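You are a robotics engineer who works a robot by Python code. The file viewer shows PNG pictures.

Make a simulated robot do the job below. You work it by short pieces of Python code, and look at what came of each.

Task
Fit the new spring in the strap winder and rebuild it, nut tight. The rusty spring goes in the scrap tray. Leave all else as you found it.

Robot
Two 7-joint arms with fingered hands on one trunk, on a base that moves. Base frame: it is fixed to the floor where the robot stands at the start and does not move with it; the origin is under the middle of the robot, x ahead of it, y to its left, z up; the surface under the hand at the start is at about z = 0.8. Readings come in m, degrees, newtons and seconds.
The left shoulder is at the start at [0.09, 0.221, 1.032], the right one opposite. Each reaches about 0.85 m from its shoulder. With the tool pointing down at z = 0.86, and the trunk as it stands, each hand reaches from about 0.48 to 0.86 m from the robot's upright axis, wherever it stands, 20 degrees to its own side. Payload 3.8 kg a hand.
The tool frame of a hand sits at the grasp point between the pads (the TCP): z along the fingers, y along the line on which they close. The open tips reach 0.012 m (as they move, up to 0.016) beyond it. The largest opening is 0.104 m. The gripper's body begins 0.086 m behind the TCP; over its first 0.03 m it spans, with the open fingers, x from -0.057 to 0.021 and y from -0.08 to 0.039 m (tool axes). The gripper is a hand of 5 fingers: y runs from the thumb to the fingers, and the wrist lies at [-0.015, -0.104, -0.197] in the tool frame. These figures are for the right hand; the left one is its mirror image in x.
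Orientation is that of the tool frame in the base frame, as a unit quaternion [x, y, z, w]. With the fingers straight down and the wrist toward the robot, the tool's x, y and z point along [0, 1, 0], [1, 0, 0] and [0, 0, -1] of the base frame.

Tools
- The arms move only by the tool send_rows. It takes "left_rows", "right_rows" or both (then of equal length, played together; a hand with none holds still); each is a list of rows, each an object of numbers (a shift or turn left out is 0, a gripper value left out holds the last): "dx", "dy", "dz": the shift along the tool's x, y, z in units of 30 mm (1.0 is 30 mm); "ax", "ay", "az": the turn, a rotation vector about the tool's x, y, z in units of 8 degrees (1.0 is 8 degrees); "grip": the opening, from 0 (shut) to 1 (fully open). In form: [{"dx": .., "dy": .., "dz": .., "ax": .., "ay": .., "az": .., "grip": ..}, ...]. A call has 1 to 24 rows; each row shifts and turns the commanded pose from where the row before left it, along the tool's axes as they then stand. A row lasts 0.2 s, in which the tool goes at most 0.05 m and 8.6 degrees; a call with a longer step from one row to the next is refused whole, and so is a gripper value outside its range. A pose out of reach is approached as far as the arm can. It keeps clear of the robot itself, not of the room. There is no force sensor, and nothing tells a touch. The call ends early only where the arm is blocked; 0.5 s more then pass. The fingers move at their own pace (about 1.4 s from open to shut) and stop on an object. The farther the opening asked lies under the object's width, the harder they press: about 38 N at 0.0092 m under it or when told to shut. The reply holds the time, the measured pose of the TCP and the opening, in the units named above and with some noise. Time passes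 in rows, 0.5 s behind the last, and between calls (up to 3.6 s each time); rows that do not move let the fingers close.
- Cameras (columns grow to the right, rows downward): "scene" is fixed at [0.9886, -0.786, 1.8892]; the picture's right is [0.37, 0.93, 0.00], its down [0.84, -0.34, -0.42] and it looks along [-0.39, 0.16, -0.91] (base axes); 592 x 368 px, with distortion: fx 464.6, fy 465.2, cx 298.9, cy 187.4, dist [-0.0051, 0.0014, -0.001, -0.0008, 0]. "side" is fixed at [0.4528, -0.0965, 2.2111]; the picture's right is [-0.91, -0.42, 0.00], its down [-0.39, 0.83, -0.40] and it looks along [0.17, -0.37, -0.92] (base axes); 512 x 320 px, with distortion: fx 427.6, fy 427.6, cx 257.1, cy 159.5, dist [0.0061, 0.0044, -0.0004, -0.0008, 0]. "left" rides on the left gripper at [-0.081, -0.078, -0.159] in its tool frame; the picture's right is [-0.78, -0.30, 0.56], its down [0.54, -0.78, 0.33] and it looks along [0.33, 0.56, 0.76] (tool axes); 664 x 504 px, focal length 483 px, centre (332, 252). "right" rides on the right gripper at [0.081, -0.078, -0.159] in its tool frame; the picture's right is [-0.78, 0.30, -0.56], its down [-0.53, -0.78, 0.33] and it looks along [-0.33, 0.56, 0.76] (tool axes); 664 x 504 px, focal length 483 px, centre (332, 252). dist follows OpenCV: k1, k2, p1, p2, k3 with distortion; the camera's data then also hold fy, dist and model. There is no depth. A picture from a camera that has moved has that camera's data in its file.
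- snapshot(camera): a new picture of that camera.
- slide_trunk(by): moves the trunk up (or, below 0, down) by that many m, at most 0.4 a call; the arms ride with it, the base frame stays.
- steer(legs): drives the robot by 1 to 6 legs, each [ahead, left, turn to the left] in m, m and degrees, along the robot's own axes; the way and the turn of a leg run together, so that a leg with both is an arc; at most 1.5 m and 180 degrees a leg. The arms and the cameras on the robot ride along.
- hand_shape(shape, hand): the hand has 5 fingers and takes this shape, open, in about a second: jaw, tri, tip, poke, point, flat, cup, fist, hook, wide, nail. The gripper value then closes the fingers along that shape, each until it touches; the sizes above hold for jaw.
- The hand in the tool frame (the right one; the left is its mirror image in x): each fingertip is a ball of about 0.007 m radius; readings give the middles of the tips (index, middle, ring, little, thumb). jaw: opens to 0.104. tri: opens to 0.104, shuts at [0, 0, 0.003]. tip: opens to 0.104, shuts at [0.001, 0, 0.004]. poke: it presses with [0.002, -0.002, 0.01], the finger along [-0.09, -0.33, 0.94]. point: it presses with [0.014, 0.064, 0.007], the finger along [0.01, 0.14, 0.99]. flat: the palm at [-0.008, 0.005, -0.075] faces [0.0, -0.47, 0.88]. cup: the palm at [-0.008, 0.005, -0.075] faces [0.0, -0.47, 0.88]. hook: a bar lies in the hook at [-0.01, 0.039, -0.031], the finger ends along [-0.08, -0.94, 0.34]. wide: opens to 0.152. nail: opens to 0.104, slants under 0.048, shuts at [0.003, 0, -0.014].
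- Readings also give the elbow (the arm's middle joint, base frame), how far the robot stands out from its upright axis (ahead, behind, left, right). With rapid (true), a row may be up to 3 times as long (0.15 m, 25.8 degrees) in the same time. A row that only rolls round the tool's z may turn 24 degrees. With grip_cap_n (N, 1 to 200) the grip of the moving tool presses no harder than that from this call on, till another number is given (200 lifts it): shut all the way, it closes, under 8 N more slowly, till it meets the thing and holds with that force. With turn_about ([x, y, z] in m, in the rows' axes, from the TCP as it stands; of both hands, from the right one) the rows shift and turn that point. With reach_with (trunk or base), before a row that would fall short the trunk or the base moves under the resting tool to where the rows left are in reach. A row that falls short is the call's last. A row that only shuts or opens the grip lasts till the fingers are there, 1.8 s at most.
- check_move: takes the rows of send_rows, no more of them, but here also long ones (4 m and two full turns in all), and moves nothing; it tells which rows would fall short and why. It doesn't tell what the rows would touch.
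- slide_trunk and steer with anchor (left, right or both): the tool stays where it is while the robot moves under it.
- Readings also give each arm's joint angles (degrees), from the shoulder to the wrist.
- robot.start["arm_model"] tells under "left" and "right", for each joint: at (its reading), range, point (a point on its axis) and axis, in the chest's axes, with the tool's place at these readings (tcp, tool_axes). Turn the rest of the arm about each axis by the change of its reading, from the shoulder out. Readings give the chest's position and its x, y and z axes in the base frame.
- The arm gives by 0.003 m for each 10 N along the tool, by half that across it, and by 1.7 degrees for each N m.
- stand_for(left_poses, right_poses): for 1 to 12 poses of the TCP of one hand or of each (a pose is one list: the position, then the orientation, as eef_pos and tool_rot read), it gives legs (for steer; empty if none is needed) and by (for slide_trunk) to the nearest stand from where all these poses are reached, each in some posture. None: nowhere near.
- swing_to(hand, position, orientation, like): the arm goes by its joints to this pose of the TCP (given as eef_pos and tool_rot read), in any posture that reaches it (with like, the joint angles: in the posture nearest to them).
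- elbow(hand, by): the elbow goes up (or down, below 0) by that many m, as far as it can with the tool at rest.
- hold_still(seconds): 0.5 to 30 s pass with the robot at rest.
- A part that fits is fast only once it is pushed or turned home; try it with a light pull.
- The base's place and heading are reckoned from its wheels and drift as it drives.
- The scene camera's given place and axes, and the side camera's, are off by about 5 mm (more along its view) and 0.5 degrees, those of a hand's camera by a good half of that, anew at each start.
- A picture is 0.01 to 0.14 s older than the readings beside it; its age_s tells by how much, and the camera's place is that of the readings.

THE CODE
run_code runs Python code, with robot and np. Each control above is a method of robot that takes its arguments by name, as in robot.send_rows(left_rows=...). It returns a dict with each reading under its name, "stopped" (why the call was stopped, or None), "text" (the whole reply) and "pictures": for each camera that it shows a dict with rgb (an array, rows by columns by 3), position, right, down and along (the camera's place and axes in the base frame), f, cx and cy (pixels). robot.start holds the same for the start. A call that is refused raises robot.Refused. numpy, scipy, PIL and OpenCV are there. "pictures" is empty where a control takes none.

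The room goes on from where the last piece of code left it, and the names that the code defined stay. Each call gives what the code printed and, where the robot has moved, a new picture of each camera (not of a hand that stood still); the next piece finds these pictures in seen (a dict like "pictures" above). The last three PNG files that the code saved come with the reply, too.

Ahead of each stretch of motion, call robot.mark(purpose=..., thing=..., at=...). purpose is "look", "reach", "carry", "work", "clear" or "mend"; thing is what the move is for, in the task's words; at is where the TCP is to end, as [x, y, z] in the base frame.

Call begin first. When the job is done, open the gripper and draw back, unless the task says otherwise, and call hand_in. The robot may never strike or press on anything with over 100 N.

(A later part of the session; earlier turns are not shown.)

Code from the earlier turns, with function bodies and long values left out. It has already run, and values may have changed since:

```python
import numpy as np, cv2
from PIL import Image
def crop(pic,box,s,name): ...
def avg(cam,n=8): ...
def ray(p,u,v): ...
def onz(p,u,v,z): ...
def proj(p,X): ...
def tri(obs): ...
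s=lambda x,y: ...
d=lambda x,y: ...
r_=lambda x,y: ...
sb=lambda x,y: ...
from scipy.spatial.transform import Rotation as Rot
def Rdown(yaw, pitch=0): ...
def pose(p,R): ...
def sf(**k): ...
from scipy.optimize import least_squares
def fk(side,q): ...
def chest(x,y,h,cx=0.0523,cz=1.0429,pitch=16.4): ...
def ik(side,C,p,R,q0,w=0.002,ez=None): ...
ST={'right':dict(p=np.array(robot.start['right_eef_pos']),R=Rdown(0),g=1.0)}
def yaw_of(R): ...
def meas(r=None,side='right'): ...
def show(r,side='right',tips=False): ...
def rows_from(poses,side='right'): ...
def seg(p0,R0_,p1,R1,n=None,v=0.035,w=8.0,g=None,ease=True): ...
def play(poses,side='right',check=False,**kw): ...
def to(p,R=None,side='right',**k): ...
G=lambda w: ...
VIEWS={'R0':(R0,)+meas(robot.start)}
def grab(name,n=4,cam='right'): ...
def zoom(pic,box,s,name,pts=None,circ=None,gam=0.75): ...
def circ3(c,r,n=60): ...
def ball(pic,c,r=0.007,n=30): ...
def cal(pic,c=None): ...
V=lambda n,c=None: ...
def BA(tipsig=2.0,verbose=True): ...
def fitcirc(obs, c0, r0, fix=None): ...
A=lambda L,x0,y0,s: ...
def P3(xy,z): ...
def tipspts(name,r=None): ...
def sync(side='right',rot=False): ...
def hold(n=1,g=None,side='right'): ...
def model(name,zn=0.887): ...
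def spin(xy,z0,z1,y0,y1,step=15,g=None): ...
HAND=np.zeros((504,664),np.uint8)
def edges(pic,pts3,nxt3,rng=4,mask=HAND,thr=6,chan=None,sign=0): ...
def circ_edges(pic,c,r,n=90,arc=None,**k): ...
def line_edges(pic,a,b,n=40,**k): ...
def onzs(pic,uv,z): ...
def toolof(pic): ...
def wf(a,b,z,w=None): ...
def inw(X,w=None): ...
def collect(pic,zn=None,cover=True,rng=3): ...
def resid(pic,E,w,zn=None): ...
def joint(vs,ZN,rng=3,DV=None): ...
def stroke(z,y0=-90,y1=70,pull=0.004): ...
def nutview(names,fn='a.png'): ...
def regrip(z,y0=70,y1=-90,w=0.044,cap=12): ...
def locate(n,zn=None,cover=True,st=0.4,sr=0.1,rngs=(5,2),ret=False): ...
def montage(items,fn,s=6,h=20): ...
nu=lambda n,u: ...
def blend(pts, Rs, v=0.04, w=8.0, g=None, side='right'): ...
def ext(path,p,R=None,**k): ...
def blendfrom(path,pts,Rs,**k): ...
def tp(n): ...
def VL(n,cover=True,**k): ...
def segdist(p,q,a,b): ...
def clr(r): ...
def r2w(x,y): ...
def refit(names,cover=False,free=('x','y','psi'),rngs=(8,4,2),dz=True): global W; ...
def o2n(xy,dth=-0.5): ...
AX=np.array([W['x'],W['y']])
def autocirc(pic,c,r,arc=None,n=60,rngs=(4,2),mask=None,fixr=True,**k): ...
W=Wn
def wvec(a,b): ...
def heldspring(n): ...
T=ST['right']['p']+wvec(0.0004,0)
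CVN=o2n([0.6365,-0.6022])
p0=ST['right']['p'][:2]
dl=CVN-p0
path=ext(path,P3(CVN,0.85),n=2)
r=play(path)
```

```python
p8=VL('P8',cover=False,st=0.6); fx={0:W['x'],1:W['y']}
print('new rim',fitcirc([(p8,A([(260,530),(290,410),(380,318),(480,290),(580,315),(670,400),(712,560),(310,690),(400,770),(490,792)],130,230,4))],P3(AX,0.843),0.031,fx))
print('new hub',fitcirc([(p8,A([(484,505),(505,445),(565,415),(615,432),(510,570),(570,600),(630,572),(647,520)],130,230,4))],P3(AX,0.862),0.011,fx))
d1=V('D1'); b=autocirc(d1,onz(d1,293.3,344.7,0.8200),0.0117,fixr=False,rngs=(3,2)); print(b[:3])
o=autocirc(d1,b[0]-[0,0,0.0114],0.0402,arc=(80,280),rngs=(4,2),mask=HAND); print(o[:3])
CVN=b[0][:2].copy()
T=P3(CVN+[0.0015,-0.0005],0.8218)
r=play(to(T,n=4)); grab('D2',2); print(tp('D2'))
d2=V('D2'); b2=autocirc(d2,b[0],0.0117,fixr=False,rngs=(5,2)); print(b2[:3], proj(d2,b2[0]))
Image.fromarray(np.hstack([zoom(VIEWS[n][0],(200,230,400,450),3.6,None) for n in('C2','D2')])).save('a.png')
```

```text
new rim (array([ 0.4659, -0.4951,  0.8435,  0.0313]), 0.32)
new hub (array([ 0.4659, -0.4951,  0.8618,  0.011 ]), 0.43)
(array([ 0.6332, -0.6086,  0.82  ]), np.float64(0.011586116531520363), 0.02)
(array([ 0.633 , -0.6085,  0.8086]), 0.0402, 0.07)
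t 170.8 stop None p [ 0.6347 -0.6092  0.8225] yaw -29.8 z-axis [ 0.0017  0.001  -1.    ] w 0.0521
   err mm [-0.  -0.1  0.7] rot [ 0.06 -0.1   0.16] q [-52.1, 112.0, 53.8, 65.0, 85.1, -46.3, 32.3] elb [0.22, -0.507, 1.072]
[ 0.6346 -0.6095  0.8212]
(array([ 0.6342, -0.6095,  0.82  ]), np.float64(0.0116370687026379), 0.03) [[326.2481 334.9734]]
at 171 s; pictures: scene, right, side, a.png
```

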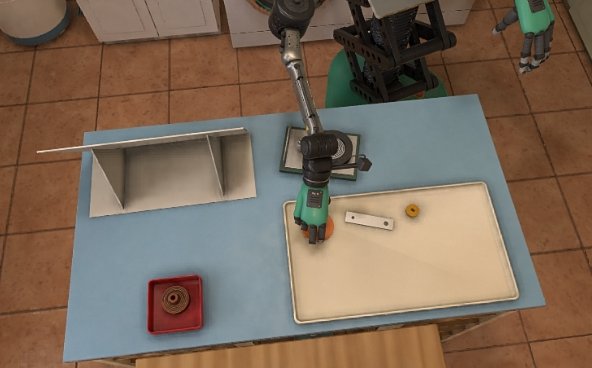

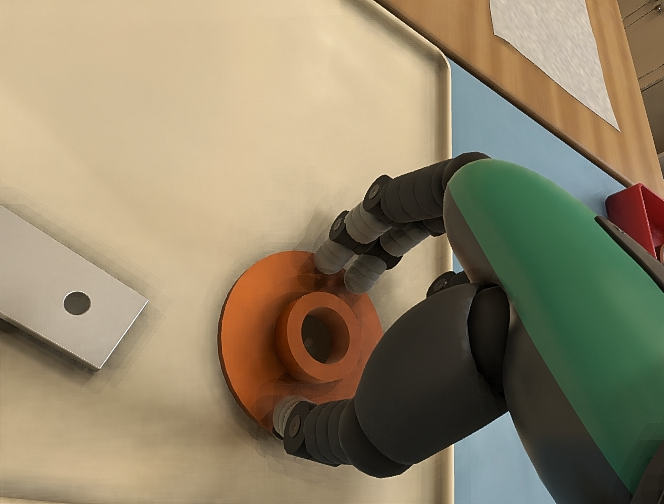

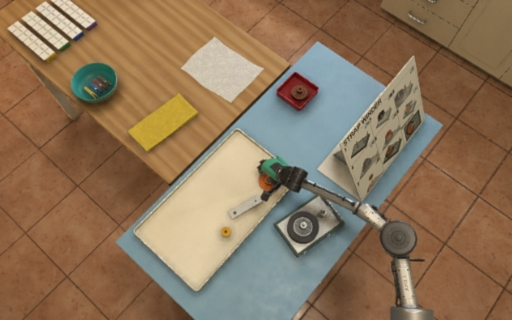

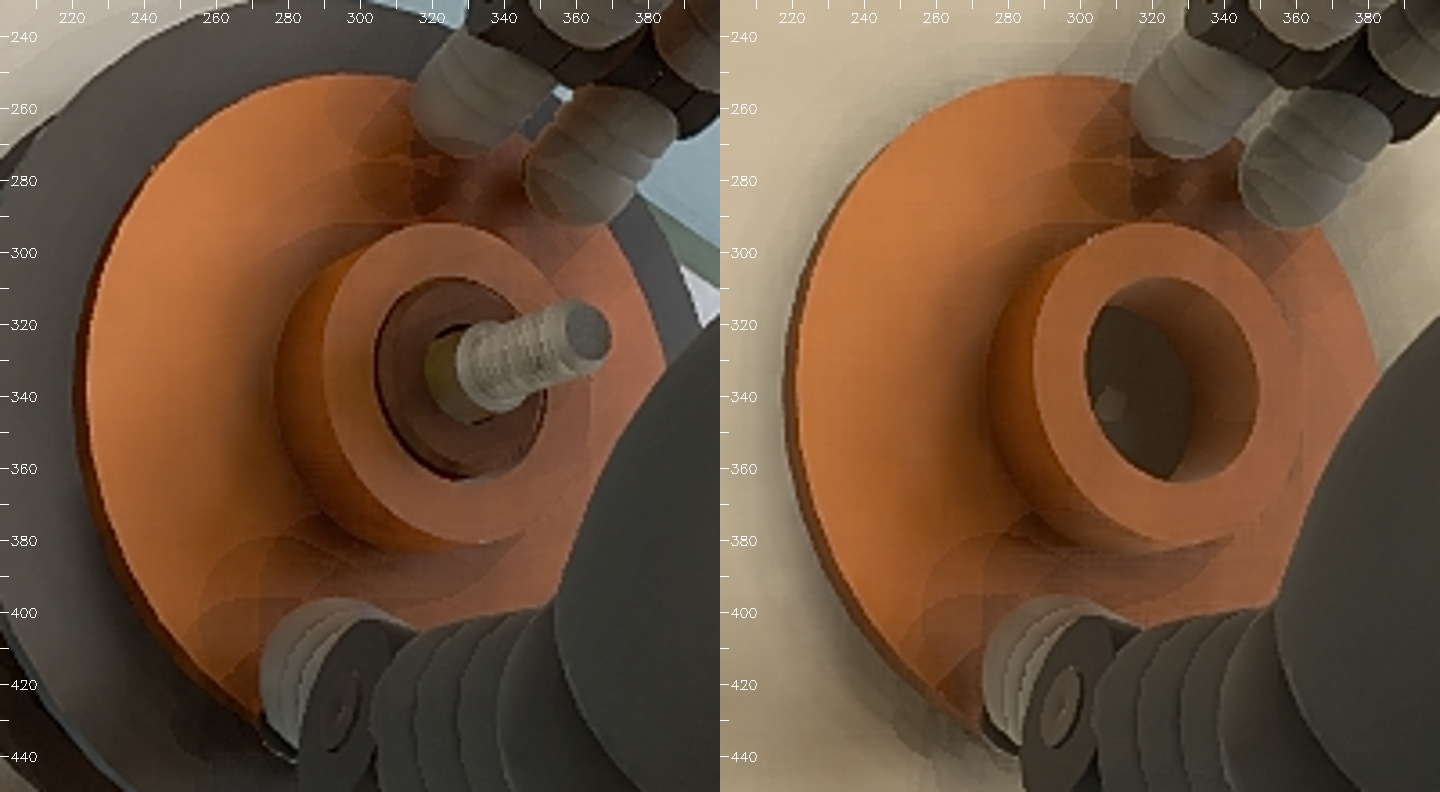

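```python
r=play(hold(1,0.0),grip_cap_n=9); print(r['right_fingertips']); grab('D3',1)
AX=np.array([W['x'],W['y']])
robot.mark(purpose='carry',thing='cover',at=[float(AX[0]),float(AX[1]),0.862])
T=ST['right']['p']; tg=AX+wvec(0.0005,-0.0003)[:2]; dl=tg-T[:2]
path=seg(T,Rdown(-30),T+[0,0,0.03],Rdown(-30),n=3)
path=blendfrom(path,[P3(T[:2]+dl*0.15,0.89),P3(T[:2]+dl*0.5,0.922),P3(T[:2]+dl*0.9,0.927),P3(tg,0.922)],[Rdown(-30)]*4,v=0.03)
path=ext(path,P3(tg,0.884),n=5)
r=play(path); print(r['right_fingertips']); grab('D4',2); print(toolof(VIEWS['D4'][0]))
def heldcover(n,dz=-0.0012):
    global HAND
    H0=HAND.copy(); cv2.ellipse(HAND,(302,347),(90,102),0,0,360,1,-1)
    dv,_=locate(n,cover=False,st=0.6); HAND[:]=H0; pc=cal(V(n),dv)
    zt=tp(n)[2]+(pc['position']-V(n)['position'])[2]+dz
    h=autocirc(pc,onz(pc,326.5,335,zt),0.0116,arc=(-150,150),rngs=(3,2)); o=autocirc(pc,h[0]-[0,0,0.0114],0.0402,arc=(-100,100),rngs=(3,2),mask=HAND,chan=np.array([1.,0,0]))
    print(n,'tool',inw(tp(n)),'bore',inw(h[0]),h[2],'disc',inw(o[0]),o[2],'px',proj(pc,h[0]),'dv',np.round(dv,2)); return inw(h[0])[0]
heldcover('D4')
Image.fromarray(np.hstack([zoom(VIEWS[n][0],(150,220,400,480),3,None) for n in('C4','D4')])).save('a.png')
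```

```text
t 172.5 stop None p [ 0.6342 -0.609   0.8224] yaw -29.8 z-axis [ 0.001  -0.0017 -1.    ] w 0.0298
   err mm [-0.5  0.1  0.6] rot [-0.1  -0.06  0.16] q [-51.9, 111.8, 53.7, 65.3, 84.9, -46.3, 32.4] elb [0.2172, -0.5012, 1.0712]
[[0.0077, 0.0197, 0.0039], [-0.0077, 0.021, 0.0042], [-0.0249, -0.0074, -0.0605], [-0.0354, -0.0064, -0.0667], [0.0005, -0.024, 0.0032]]
t 176.4 stop None p [ 0.464  -0.4949  0.8834] yaw -29.8 z-axis [ 0.  0. -1.] w 0.0293
   err mm [-1.4  0.5 -0.6] rot [0.   0.   0.16] q [-26.0, 73.0, 56.7, 122.3, 59.1, -82.5, 46.2] elb [0.0606, -0.5306, 0.9833]
[[0.0097, 0.0198, 0.0044], [-0.0091, 0.0218, 0.004], [-0.0252, -0.0061, -0.0658], [-0.0372, -0.0044, -0.0711], [-0.0009, -0.024, 0.0027]]
(array([ 0.4642, -0.495 ,  0.8818]), array([[ 0.4973,  0.8676, -0.0001],
       [ 0.8676, -0.4973,  0.0009],
       [ 0.0007, -0.0005, -1.    ]]))
D4 tool [[ 0.0008 -0.0015  0.8818]] bore [[ 0.0015 -0.0013  0.8814]] 0.06 disc [[ 0.0016 -0.001   0.87  ]] 0.07 px [[328.1272 337.1989]] dv [ 0.13 -1.01 -0.46  0.09  0.02  0.04]
at 176 s; pictures: scene, right, side, a.png
```

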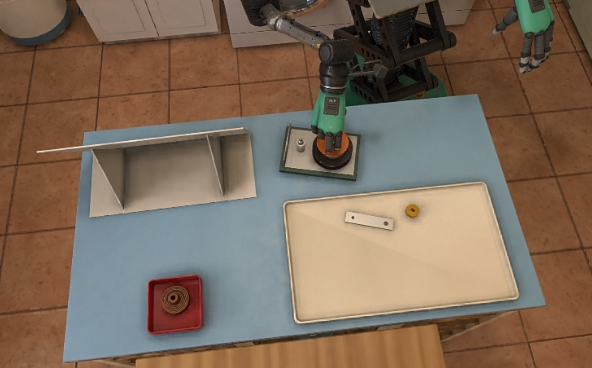

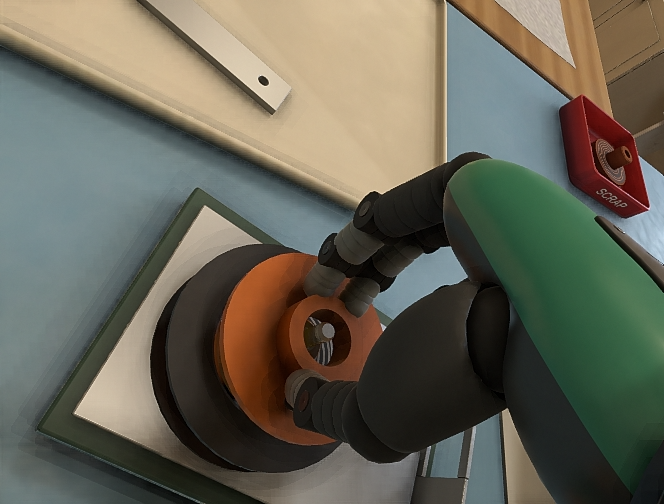

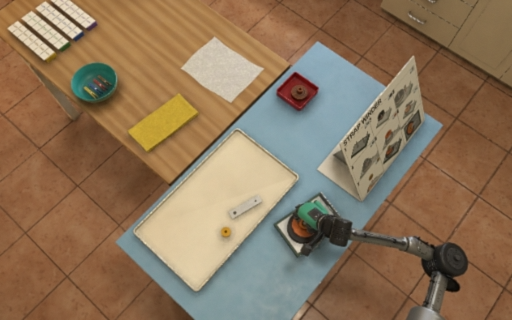

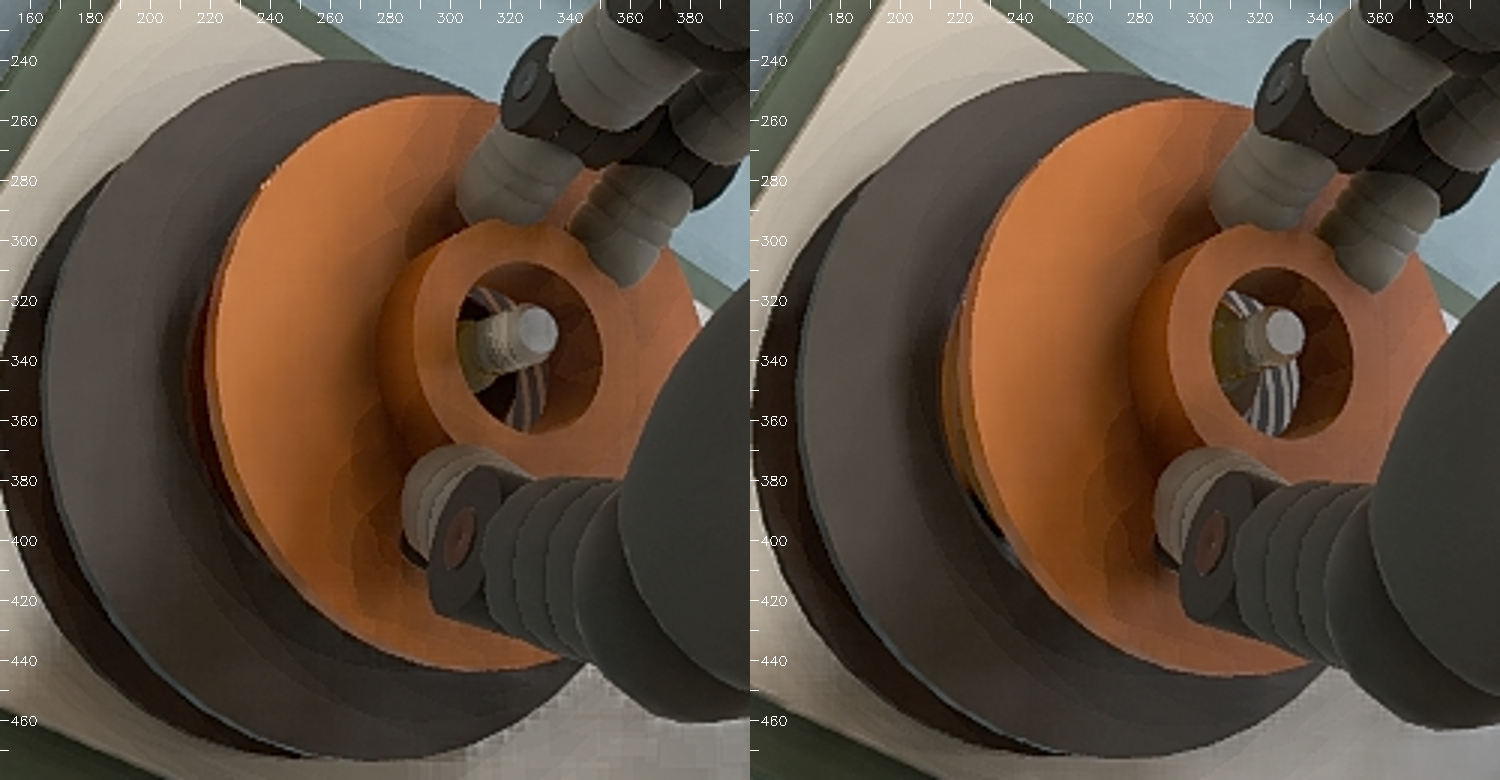

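```python
T=ST['right']['p']+wvec(-0.0014,0.0011)
path=to(P3(T,0.883),n=2); path=ext(path,P3(T,0.874),n=4)
r=play(path); print(r['right_fingertips']); grab('D5',2); bb=heldcover('D5')
zoom(VIEWS['D5'][0],(150,220,400,480),4,'a.png')
```

```text
t 178.0 stop None p [ 0.4677 -0.4945  0.8732] yaw -29.8 z-axis [ 0.  0. -1.] w 0.0275
   err mm [ 0.7  0.3 -0.8] rot [0.   0.   0.16] q [-26.4, 73.1, 55.1, 122.0, 58.1, -80.7, 46.8] elb [0.062, -0.5284, 0.9796]
[[0.0097, 0.0198, 0.0044], [-0.0091, 0.0218, 0.004], [-0.0252, -0.0061, -0.0658], [-0.0372, -0.0044, -0.0711], [-0.0009, -0.024, 0.0027]]
D5 tool [[-0.001   0.0012  0.8721]] bore [[-0.0005  0.001   0.8708]] 0.03 disc [[-0.0013 -0.0001  0.8594]] 0.1 px [[327.6381 337.8352]] dv [-0.3  -0.72  0.22  0.06 -0.03 -0.03]
at 178 s; pictures: scene, right, side, a.png
```

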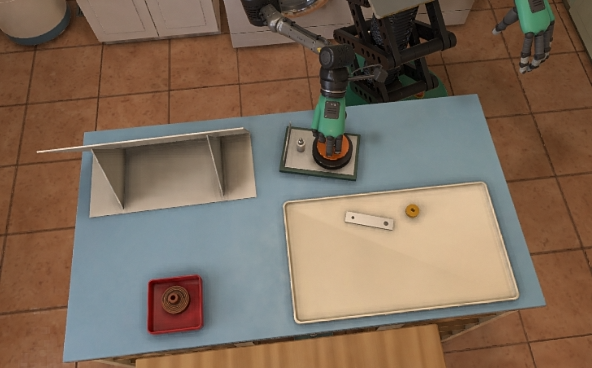

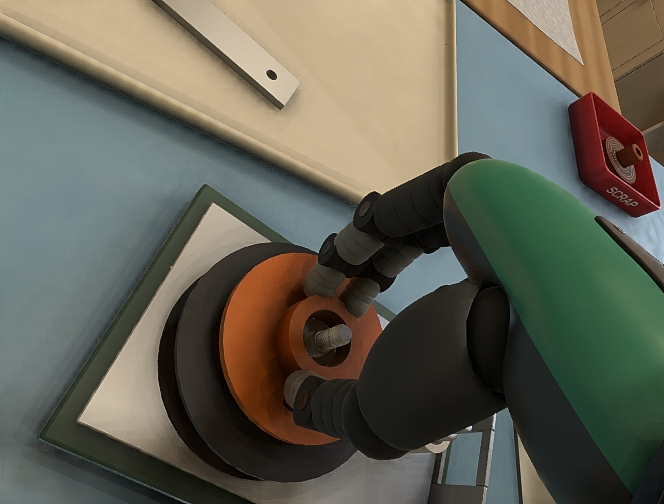

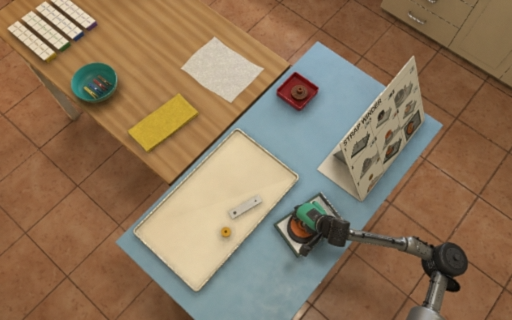

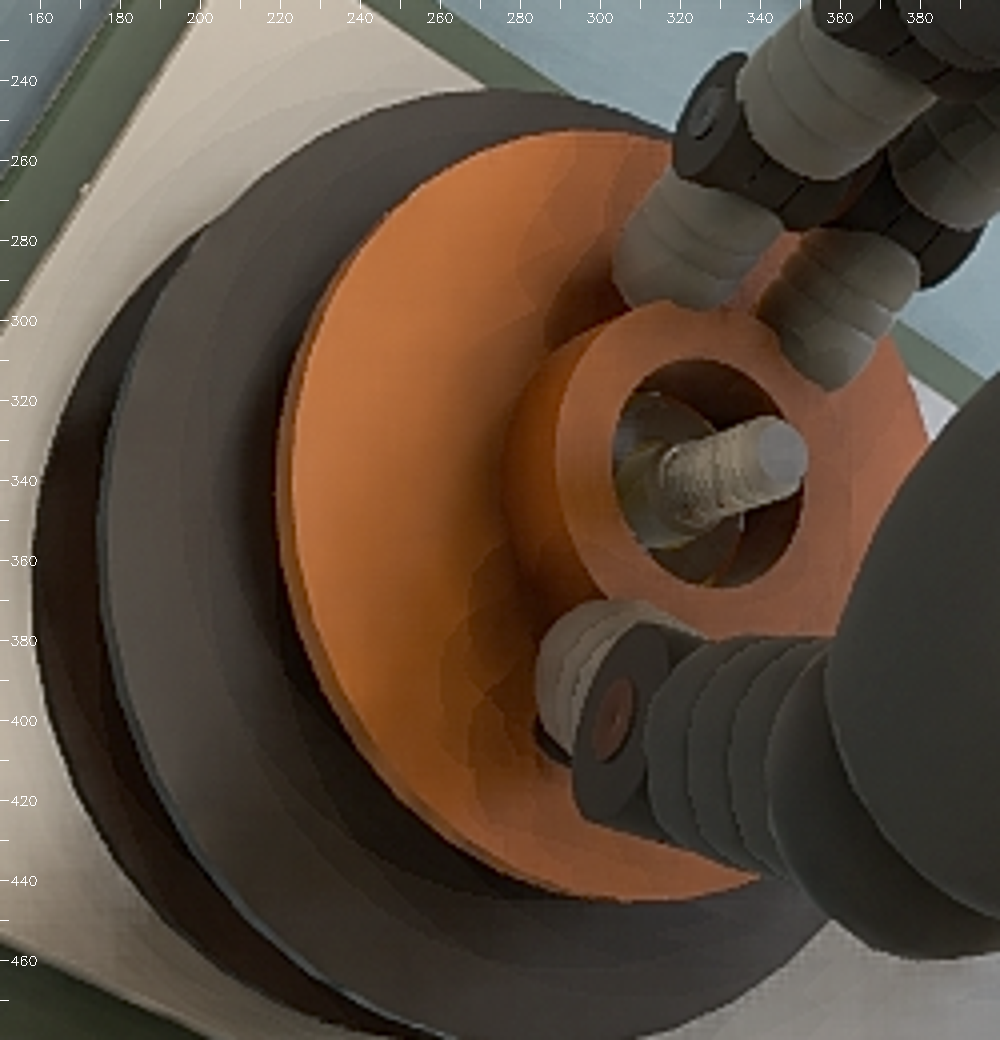

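```python
T=ST['right']['p']+wvec(0.0006,-0.0005)
robot.mark(purpose='work',thing='cover',at=[float(T[0]),float(T[1]),0.862])
r=play(to(P3(T,0.860),n=4)); print(r['right_fingertips']); grab('D6',2); bb=heldcover('D6')
Image.fromarray(np.hstack([zoom(VIEWS[n][0],(150,220,400,480),3,None) for n in('C3','D6')])).save('a.png')
```

```text
t 179.0 stop None p [ 0.4671 -0.4964  0.8623] yaw -29.7 z-axis [ 0.0027 -0.0007 -1.    ] w 0.0275
   err mm [ 0.8 -1.4  2.3] rot [-0.04 -0.16  0.26] q [-27.0, 72.3, 53.8, 122.1, 56.8, -79.2, 47.0] elb [0.0561, -0.5284, 0.9785]
[[0.0097, 0.0198, 0.0044], [-0.0091, 0.0218, 0.004], [-0.0252, -0.0061, -0.0658], [-0.0372, -0.0044, -0.0711], [-0.0009, -0.024, 0.0027]]
D6 tool [[0.0002 0.0014 0.8626]] bore [[0.0004 0.0013 0.8602]] 0.27 disc [[0.0006 0.001  0.8488]] 0.03 px [[328.5047 336.5421]] dv [-1.2  -0.44  0.9  -0.02 -0.1   0.03]
at 179 s; pictures: scene, right, side, a.png
```

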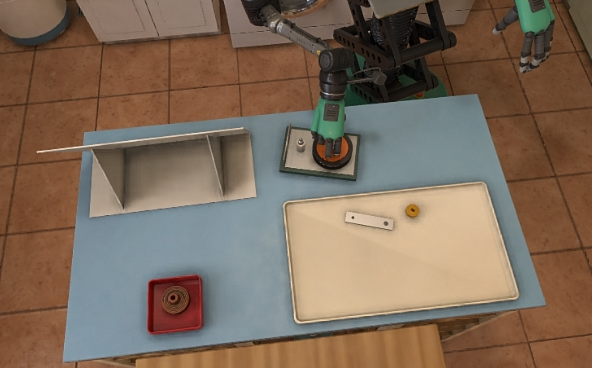

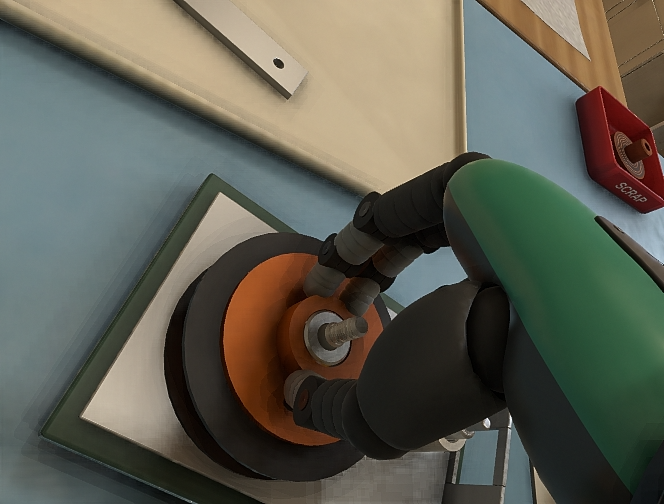

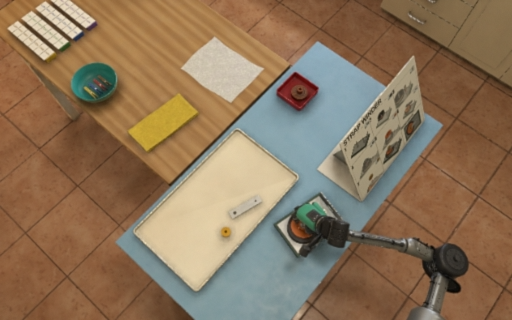

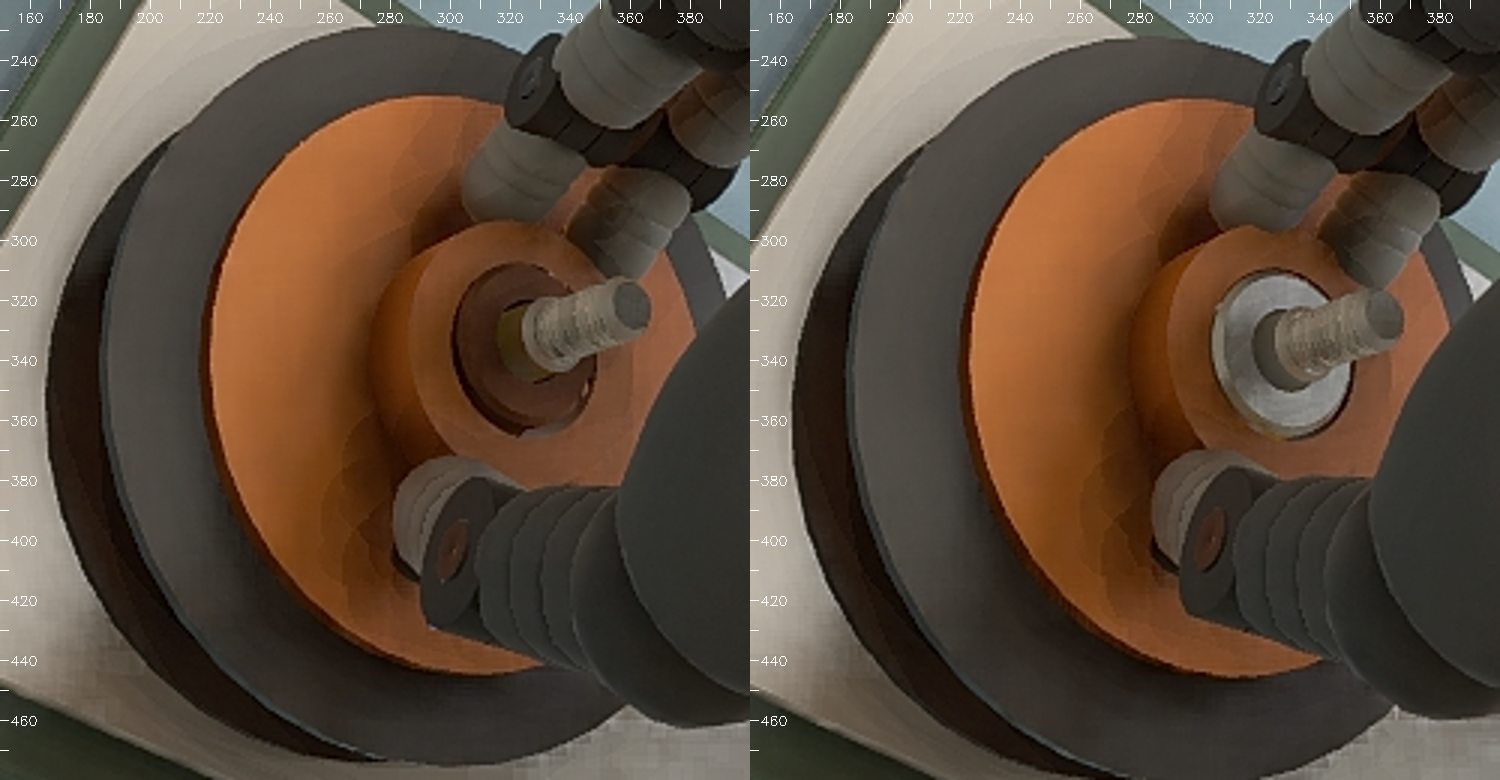

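```python
T=ST['right']['p']
robot.mark(purpose='clear',thing='cover',at=[float(T[0]),float(T[1]),0.91])
r=play(hold(1,G(0.052))+seg(T,Rdown(-30),P3(T,0.91),Rdown(-30),n=3)); grab('D7',2)
hb,hs=o2n([0.6958,-0.4451]),o2n([0.6503,-0.5144]); BC=(hb+hs)/2; YB2=np.degrees(np.arctan2(*(hs-hb)[::-1]))+90; print(BC,YB2)
robot.mark(purpose='reach',thing='bridge',at=[float(BC[0]),float(BC[1]),0.817])
p0=T[:2]; dl=BC-p0
path=blend([P3(p0+dl*0.5,0.905),P3(p0+dl*0.9,0.88),P3(BC,0.862)],[Rdown(-32),Rdown(YB2),Rdown(YB2)],v=0.035,g=G(0.042))
path=ext(path,P3(BC,0.848),n=2)
r=play(path); grab('E1',2); print(toolof(VIEWS['E1'][0]))
zoom(VIEWS['D7'][0],(130,230,380,480),3.5,'a.png'); zoom(VIEWS['E1'][0],(140,240,390,420),5,'b.png')
```

```text
t 181.8 stop None p [ 0.4654 -0.4955  0.9098] yaw -29.7 z-axis [ 0.0027 -0.0007 -1.    ] w 0.0519
   err mm [-0.9 -0.5 -0.2] rot [-0.04 -0.16  0.26] q [-22.8, 74.7, 57.8, 121.2, 61.6, -85.8, 45.1] elb [0.0665, -0.5295, 0.9877]
[ 0.6724 -0.486 ] -33.78752768891252
t 184.2 stop None p [ 0.6725 -0.4865  0.8471] yaw -33.5 z-axis [ 0.0027 -0.0008 -1.    ] w 0.042
   err mm [ 0.1 -0.5 -0.9] rot [-0.05 -0.16  0.25] q [-47.3, 122.0, 51.6, 75.8, 76.0, -55.2, 58.0] elb [0.2542, -0.4762, 1.0978]
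(array([ 0.6729, -0.4853,  0.8466]), array([[ 0.5536,  0.8328,  0.0016],
       [ 0.8328, -0.5536,  0.0015],
       [ 0.0021,  0.0005, -1.    ]]))
at 184 s; pictures: scene, right, side, a.png, b.png
```

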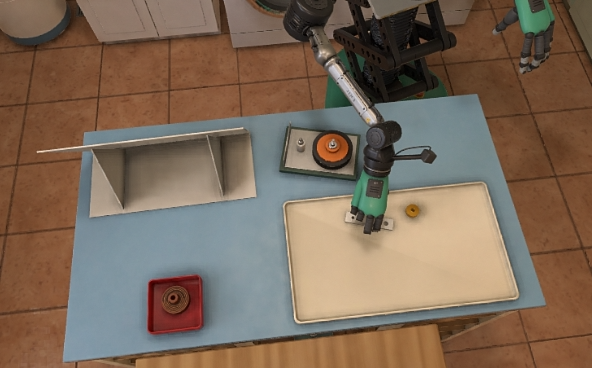

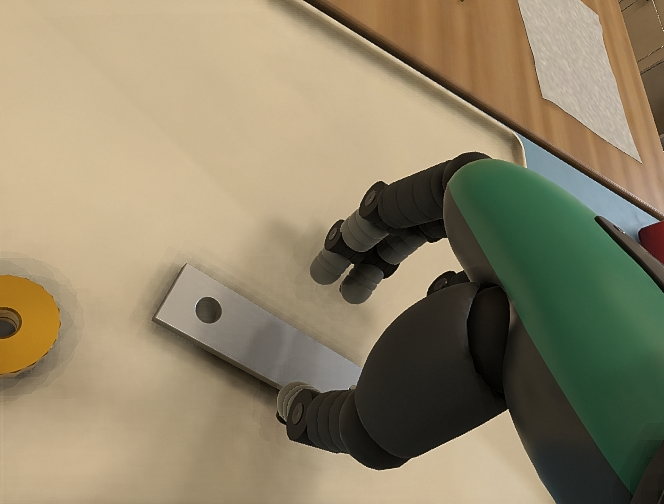

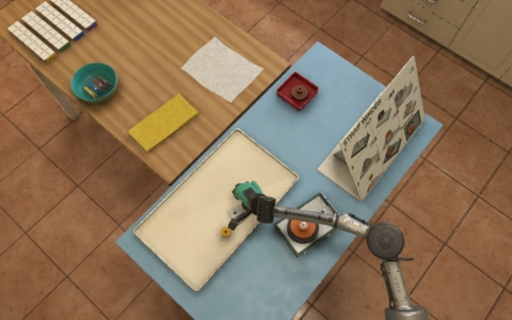

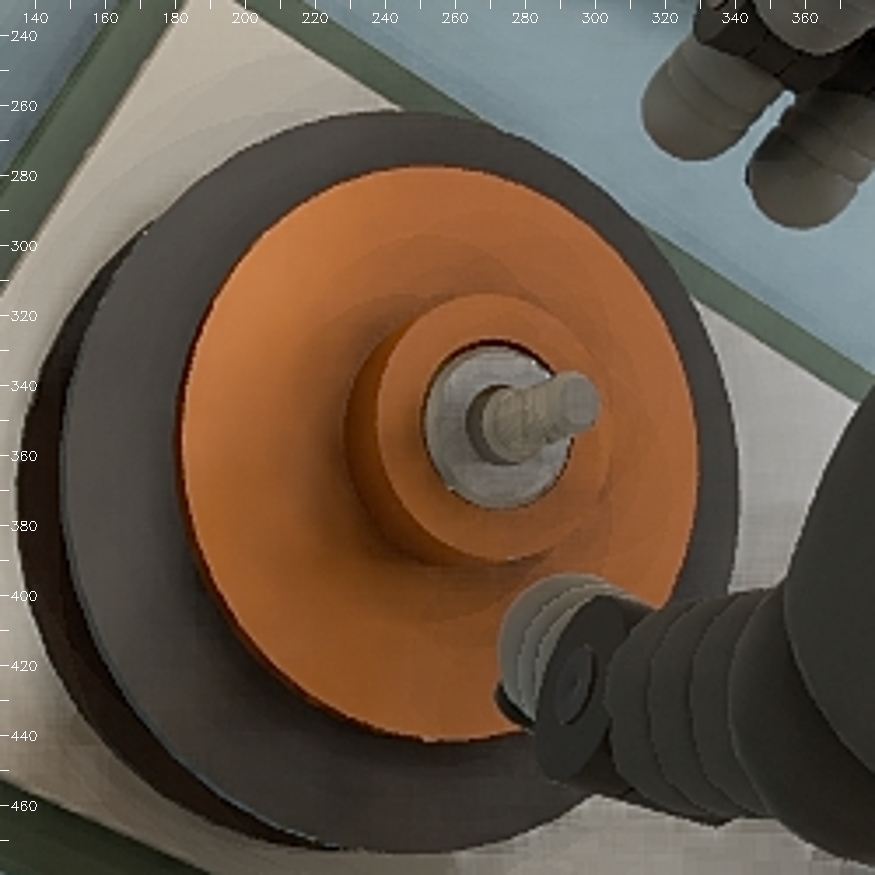

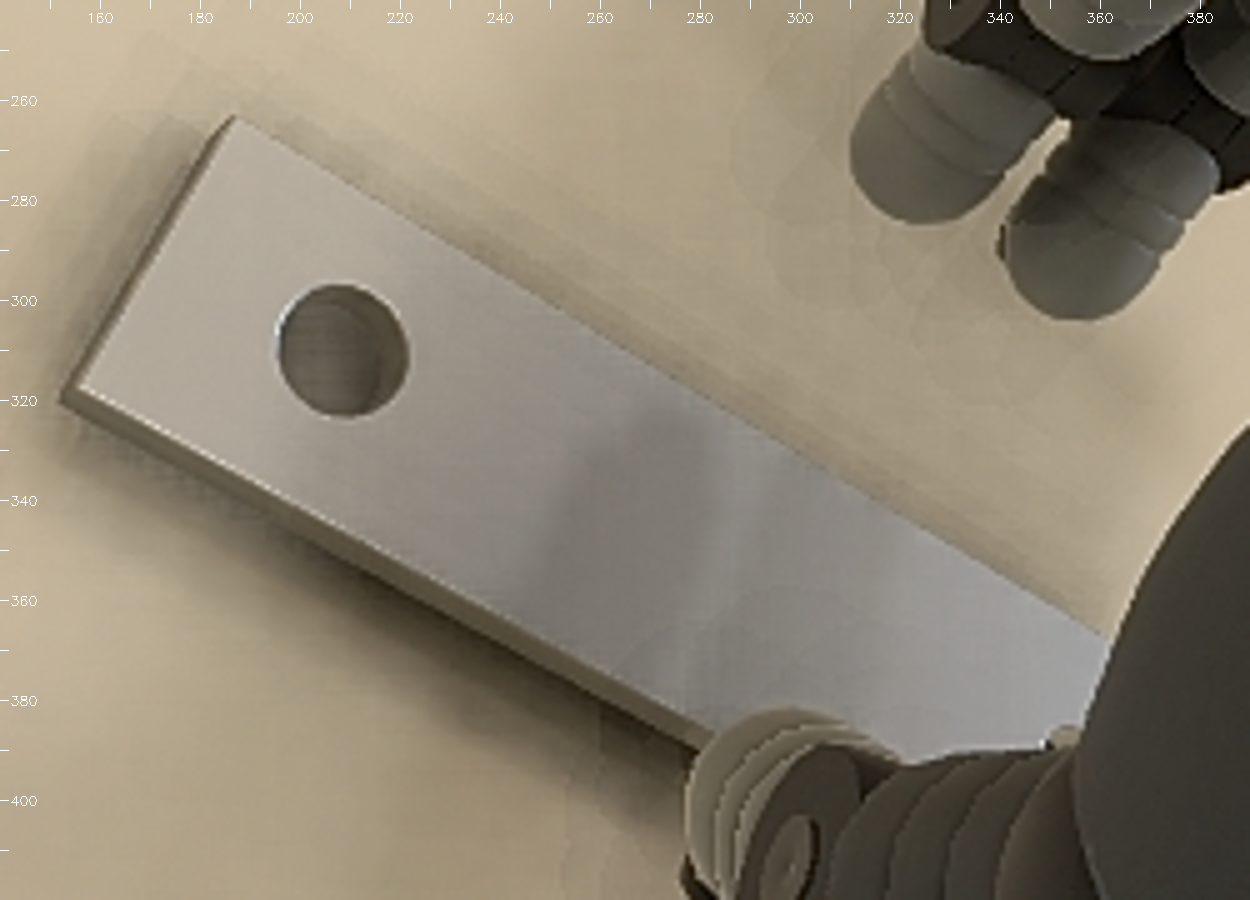

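```python
def bridgefit(pic,hole,psi,tilt=False,rngs=(5,2),amax=0.05,zs=0.0005,mask=HAND,verbose=True):
    # pose of the bridge's top face: big hole centre, heading, and (optionally) its lean
    x=np.array([*hole,psi,0,0.]); x0=x.copy()
    def fr(x): return x[:3],Rot.from_euler('zyx',[0,x[4],x[5]],degrees=True).as_matrix() if False else (Rot.from_euler('z',x[3],degrees=True)*Rot.from_euler('y',x[4],degrees=True)*Rot.from_euler('x',x[5],degrees=True)).as_matrix()
    t=np.linspace(0,2*np.pi,40,endpoint=False); L=lambda a,b,n:(np.array(a)+np.outer(np.linspace(0.06,0.94,n),np.array(b)-np.array(a)))
    for rng in rngs:
        c,R=fr(x); T_=lambda q:c+q@R.T; E={}
        q=np.stack([np.cos(t),np.sin(t),0*t],1)*BRH; q2=np.stack([np.cos(t+.01),np.sin(t+.01),0*t],1)*BRH
        E['h']=edges(pic,T_(q),T_(q2),rng=rng,mask=mask,thr=10)
        for k,a,b,n in(('p',(-0.018,0.014,0),(amax,0.014,0),40),('m',(-0.018,-0.014,0),(amax,-0.014,0),40),('e',(-0.018,-0.014,0),(-0.018,0.014,0),16)):
            q=L(a,b,n); E[k]=edges(pic,T_(q),T_(q+(np.array(b)-a)*0.002),rng=rng,mask=mask,thr=5,chan=np.ones(3)/1.7,sign={'p':0,'m':SG,'e':-SG}[k])
        def f(x):
            c,R=fr(x); e=[]
            for k,uv in E.items():
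                if not len(uv): continue
                d_=pic['along']+np.outer((uv[:,0]-pic['cx'])/pic['f'],pic['right'])+np.outer((uv[:,1]-pic['cy'])/pic['f'],pic['down'])
                X=pic['position']+d_*(((c-pic['position'])@R[:,2])/(d_@R[:,2]))[:,None]; q=(X-c)@R
                e.append({'h':np.hypot(q[:,0],q[:,1])-BRH,'p':q[:,1]-0.014,'m':q[:,1]+0.014,'e':q[:,0]+0.018}[k]/0.0003)
            r_=np.concatenate(e); return np.concatenate([np.sign(r_)*np.sqrt(np.log1p(2*r_**2)/2),[(x[2]-x0[2])/zs],x[4:]/(3 if tilt else 0.001)])
        r=least_squares(f,x,x_scale=[.001,.001,.001,.5,.5,.5]); x=r.x
    if verbose: print('bridge',x,'rms',round(float(np.sqrt(np.mean(r.fun**2))),2),{k:len(v) for k,v in E.items()})
    return x,np.vstack(list(E.values()))
BRH=0.006; e1=V('E1'); h0=onz(e1,208.6,310.2,0.810); print(h0, autocirc(e1,h0,0.006,fixr=False,rngs=(2,2))[:3])
c_a,c_b=onz(e1,155.6,317.3,0.81),onz(e1,280,385.5,0.81); print(np.degrees(np.arctan2(*(c_b-c_a)[1::-1])))
for SG in(1,-1):
    x,uv=bridgefit(e1,h0,-123.8,zs=1e-5,amax=0.07,rngs=(3,2)); zoom(VIEWS['E1'][0],(140,240,390,420),4,'a.png' if SG==1 else 'b.png',uv)
```

```text
[ 0.6936 -0.4517  0.81  ] (array([ 0.6935, -0.4517,  0.81  ]), np.float64(0.005793610702942812), 0.05)
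-124.06880062705659
bridge [   0.6934   -0.4518    0.81   -124.1798    0.       -0.    ] rms 0.53 {'h': 40, 'p': 40, 'm': 27, 'e': 16}
bridge [   0.6935   -0.4514    0.81   -124.0568   -0.       -0.    ] rms 0.64 {'h': 40, 'p': 40, 'm': 0, 'e': 16}
at 184 s; pictures: a.png, b.png
```

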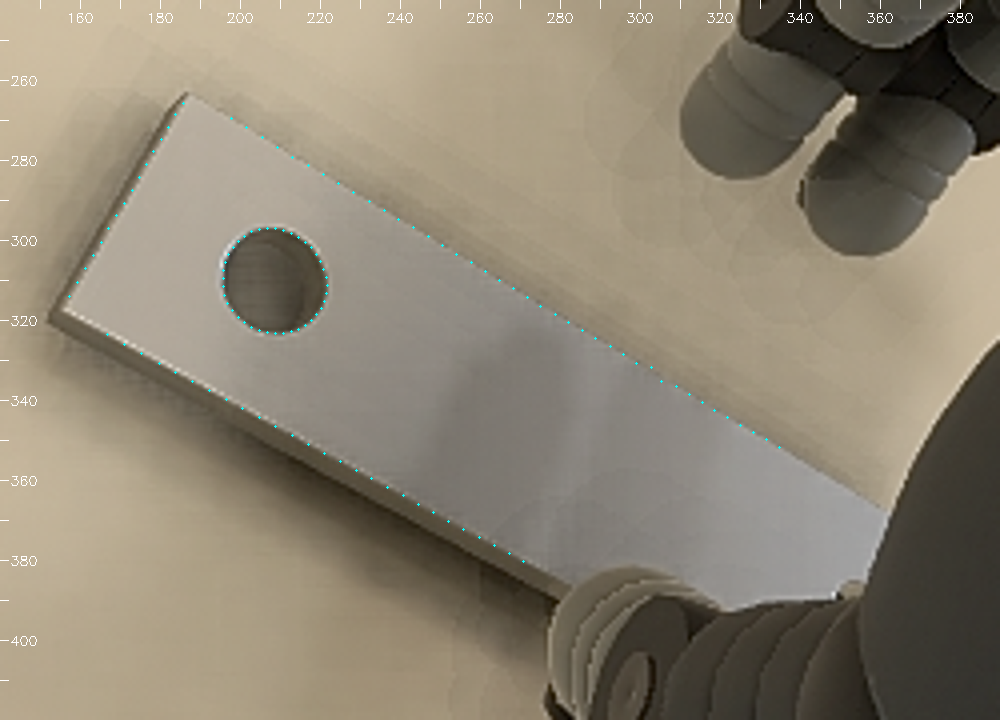

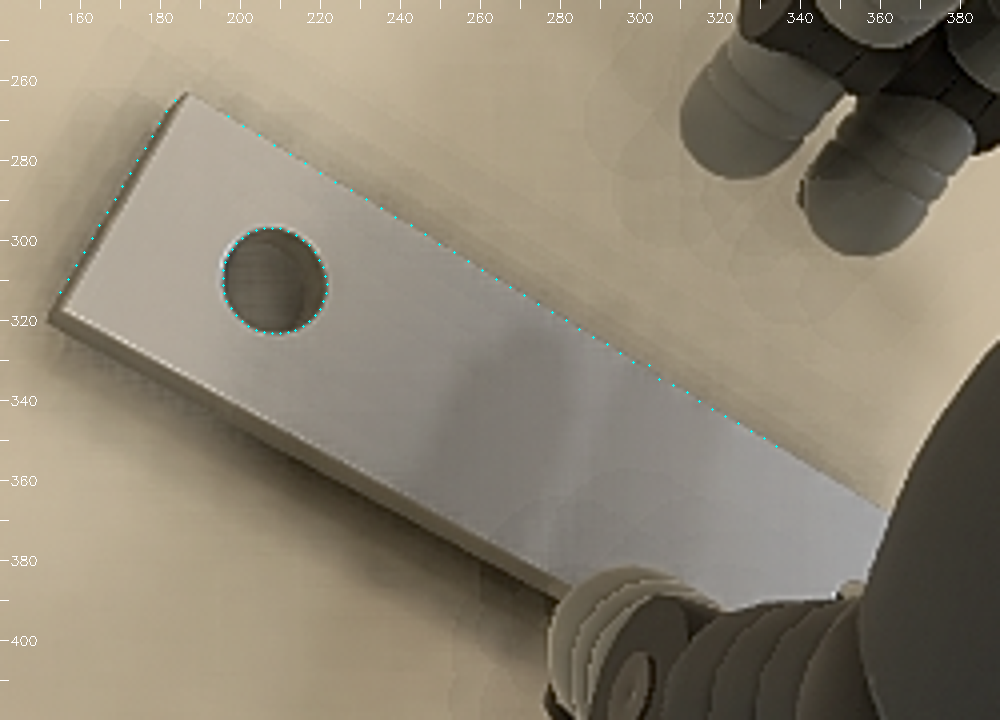

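```python
SG=1; BRH=0.0058
BC=np.array([0.6934,-0.4518])+0.041*np.array([np.cos(np.radians(-124.15)),np.sin(np.radians(-124.15))]); YB2=-34.4
T=P3(BC+[0.0003,-0.0004],0.815)
r=play(to(T,Rdown(YB2),n=5,g=G(0.038))); grab('E2',1); print(tp('E2'),r['right_fingertips'])
r=play(hold(1,0.0),grip_cap_n=8); print(r['right_fingertips']); grab('E3',1); print(tp('E3'))
robot.mark(purpose='carry',thing='bridge',at=[float(x) for x in wf(0.041,0,0.875)])
r=play(to(T+[0,0,0.024],n=4)); print(r['right_fingertips']); grab('E4',2); print(tp('E4'))
Image.fromarray(np.hstack([zoom(VIEWS[n][0],(160,220,400,420),3.2,None) for n in('E3','E4')])).save('a.png')
```

```text
t 185.6 stop None p [ 0.6726 -0.485   0.8172] yaw -34.2 z-axis [ 0.0081 -0.0025 -1.    ] w 0.0383
   err mm [1.9 1.1 2.2] rot [-0.14 -0.46  0.19] q [-50.0, 122.4, 50.1, 75.9, 73.9, -51.9, 61.6] elb [0.2576, -0.4746, 1.0877]
[ 0.6719 -0.4868  0.8163] [[0.0095, 0.0258, 0.0033], [-0.0091, 0.0253, 0.0035], [-0.025, -0.0069, -0.0549], [-0.0369, -0.0082, -0.0627], [-0.0003, -0.0259, 0.0029]]
t 186.3 stop None p [ 0.6711 -0.4844  0.8175] yaw -34.1 z-axis [ 0.0018  0.0009 -1.    ] w 0.0232
   err mm [0.4 1.7 2.5] rot [ 0.05 -0.1   0.35] q [-50.0, 122.4, 50.2, 75.9, 74.4, -52.1, 61.2] elb [0.2576, -0.4746, 1.0877]
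[[0.009, 0.0172, 0.004], [-0.0084, 0.0176, 0.0047], [-0.025, -0.0069, -0.0549], [-0.0369, -0.0082, -0.0627], [-0.0001, -0.0242, 0.0039]]
[ 0.6712 -0.4846  0.8184]
t 187.7 stop None p [ 0.6715 -0.4854  0.8388] yaw -34.1 z-axis [ 0.0027 -0.0008 -1.    ] w 0.0163
   err mm [ 0.8  0.7 -0.2] rot [-0.05 -0.15  0.35] q [-47.4, 122.0, 50.5, 76.4, 75.4, -54.5, 59.6] elb [0.2559, -0.4758, 1.1]
[[0.0085, 0.0106, 0.0016], [-0.0083, 0.0147, 0.0039], [-0.0252, -0.0056, -0.0639], [-0.0373, -0.0066, -0.0688], [0.0005, -0.0142, 0.0027]]
[ 0.6713 -0.4863  0.8392]
at 188 s; pictures: scene, right, side, a.png
```

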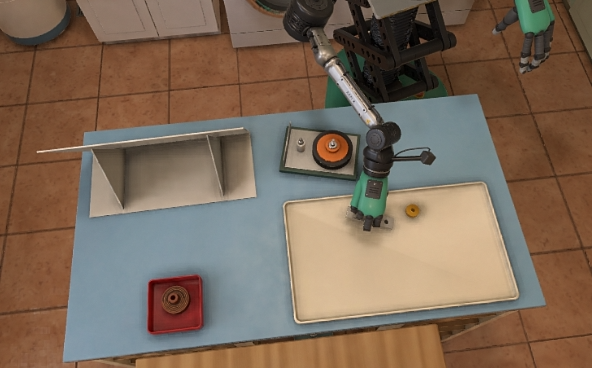

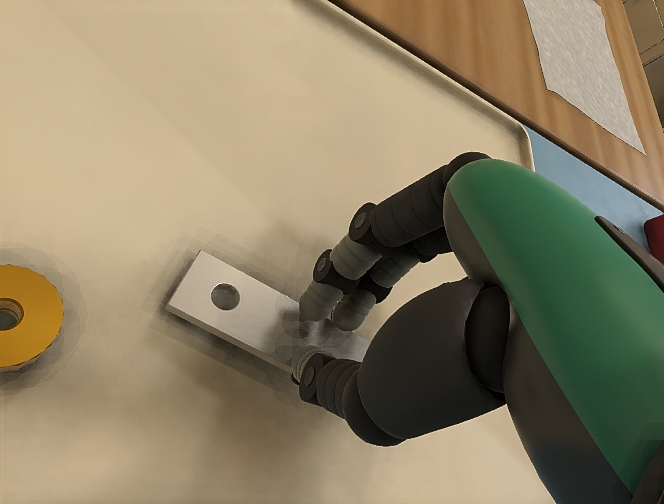

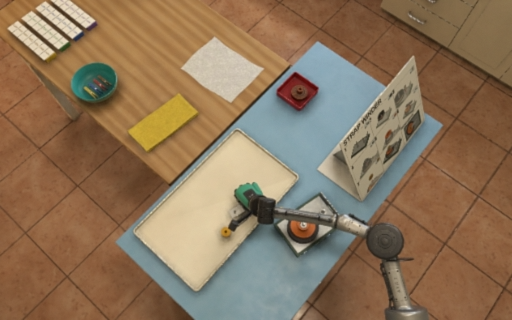

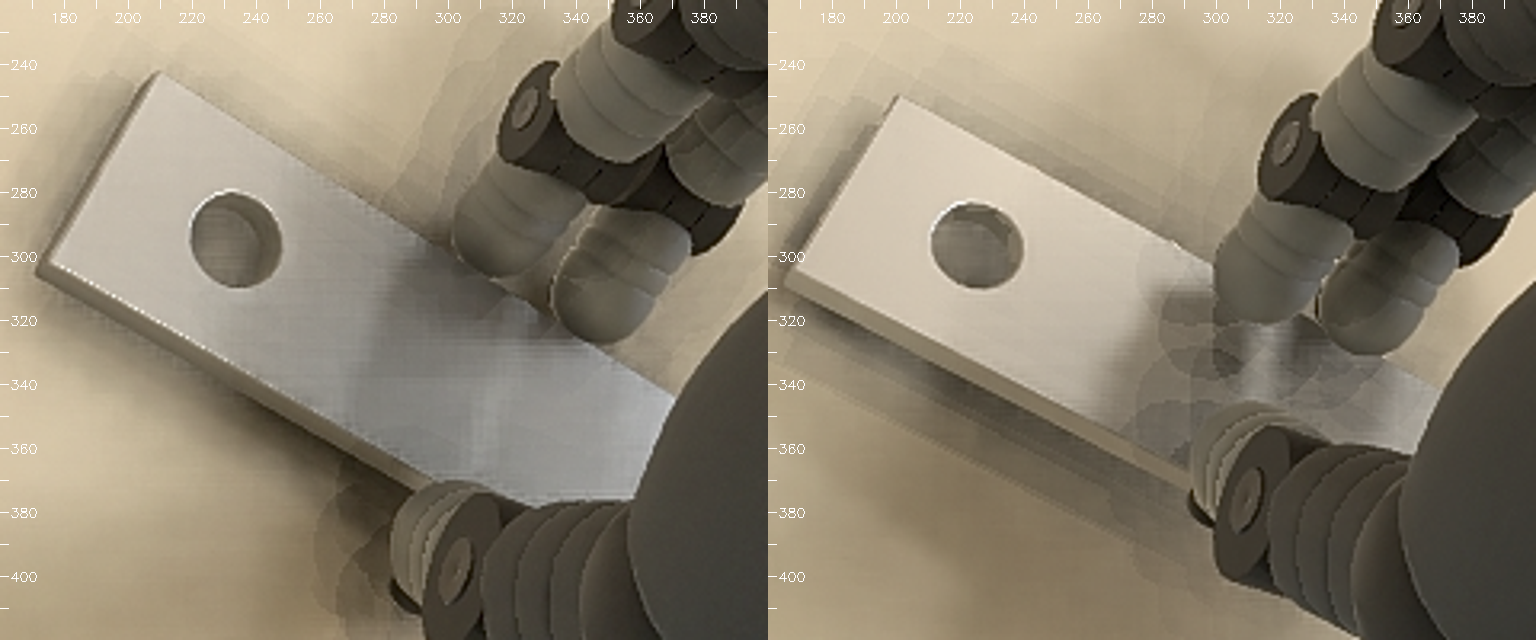

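```python
grab('E5',2); print(tp('E5'))
zoom(VIEWS['E5'][0],(0,150,450,504),2.8,'a.png')
crop(avg('scene',4),(330,185,440,250),10,'b.png')
```

```text
[ 0.6713 -0.4863  0.8392]
at 188 s; pictures: a.png, b.png
```

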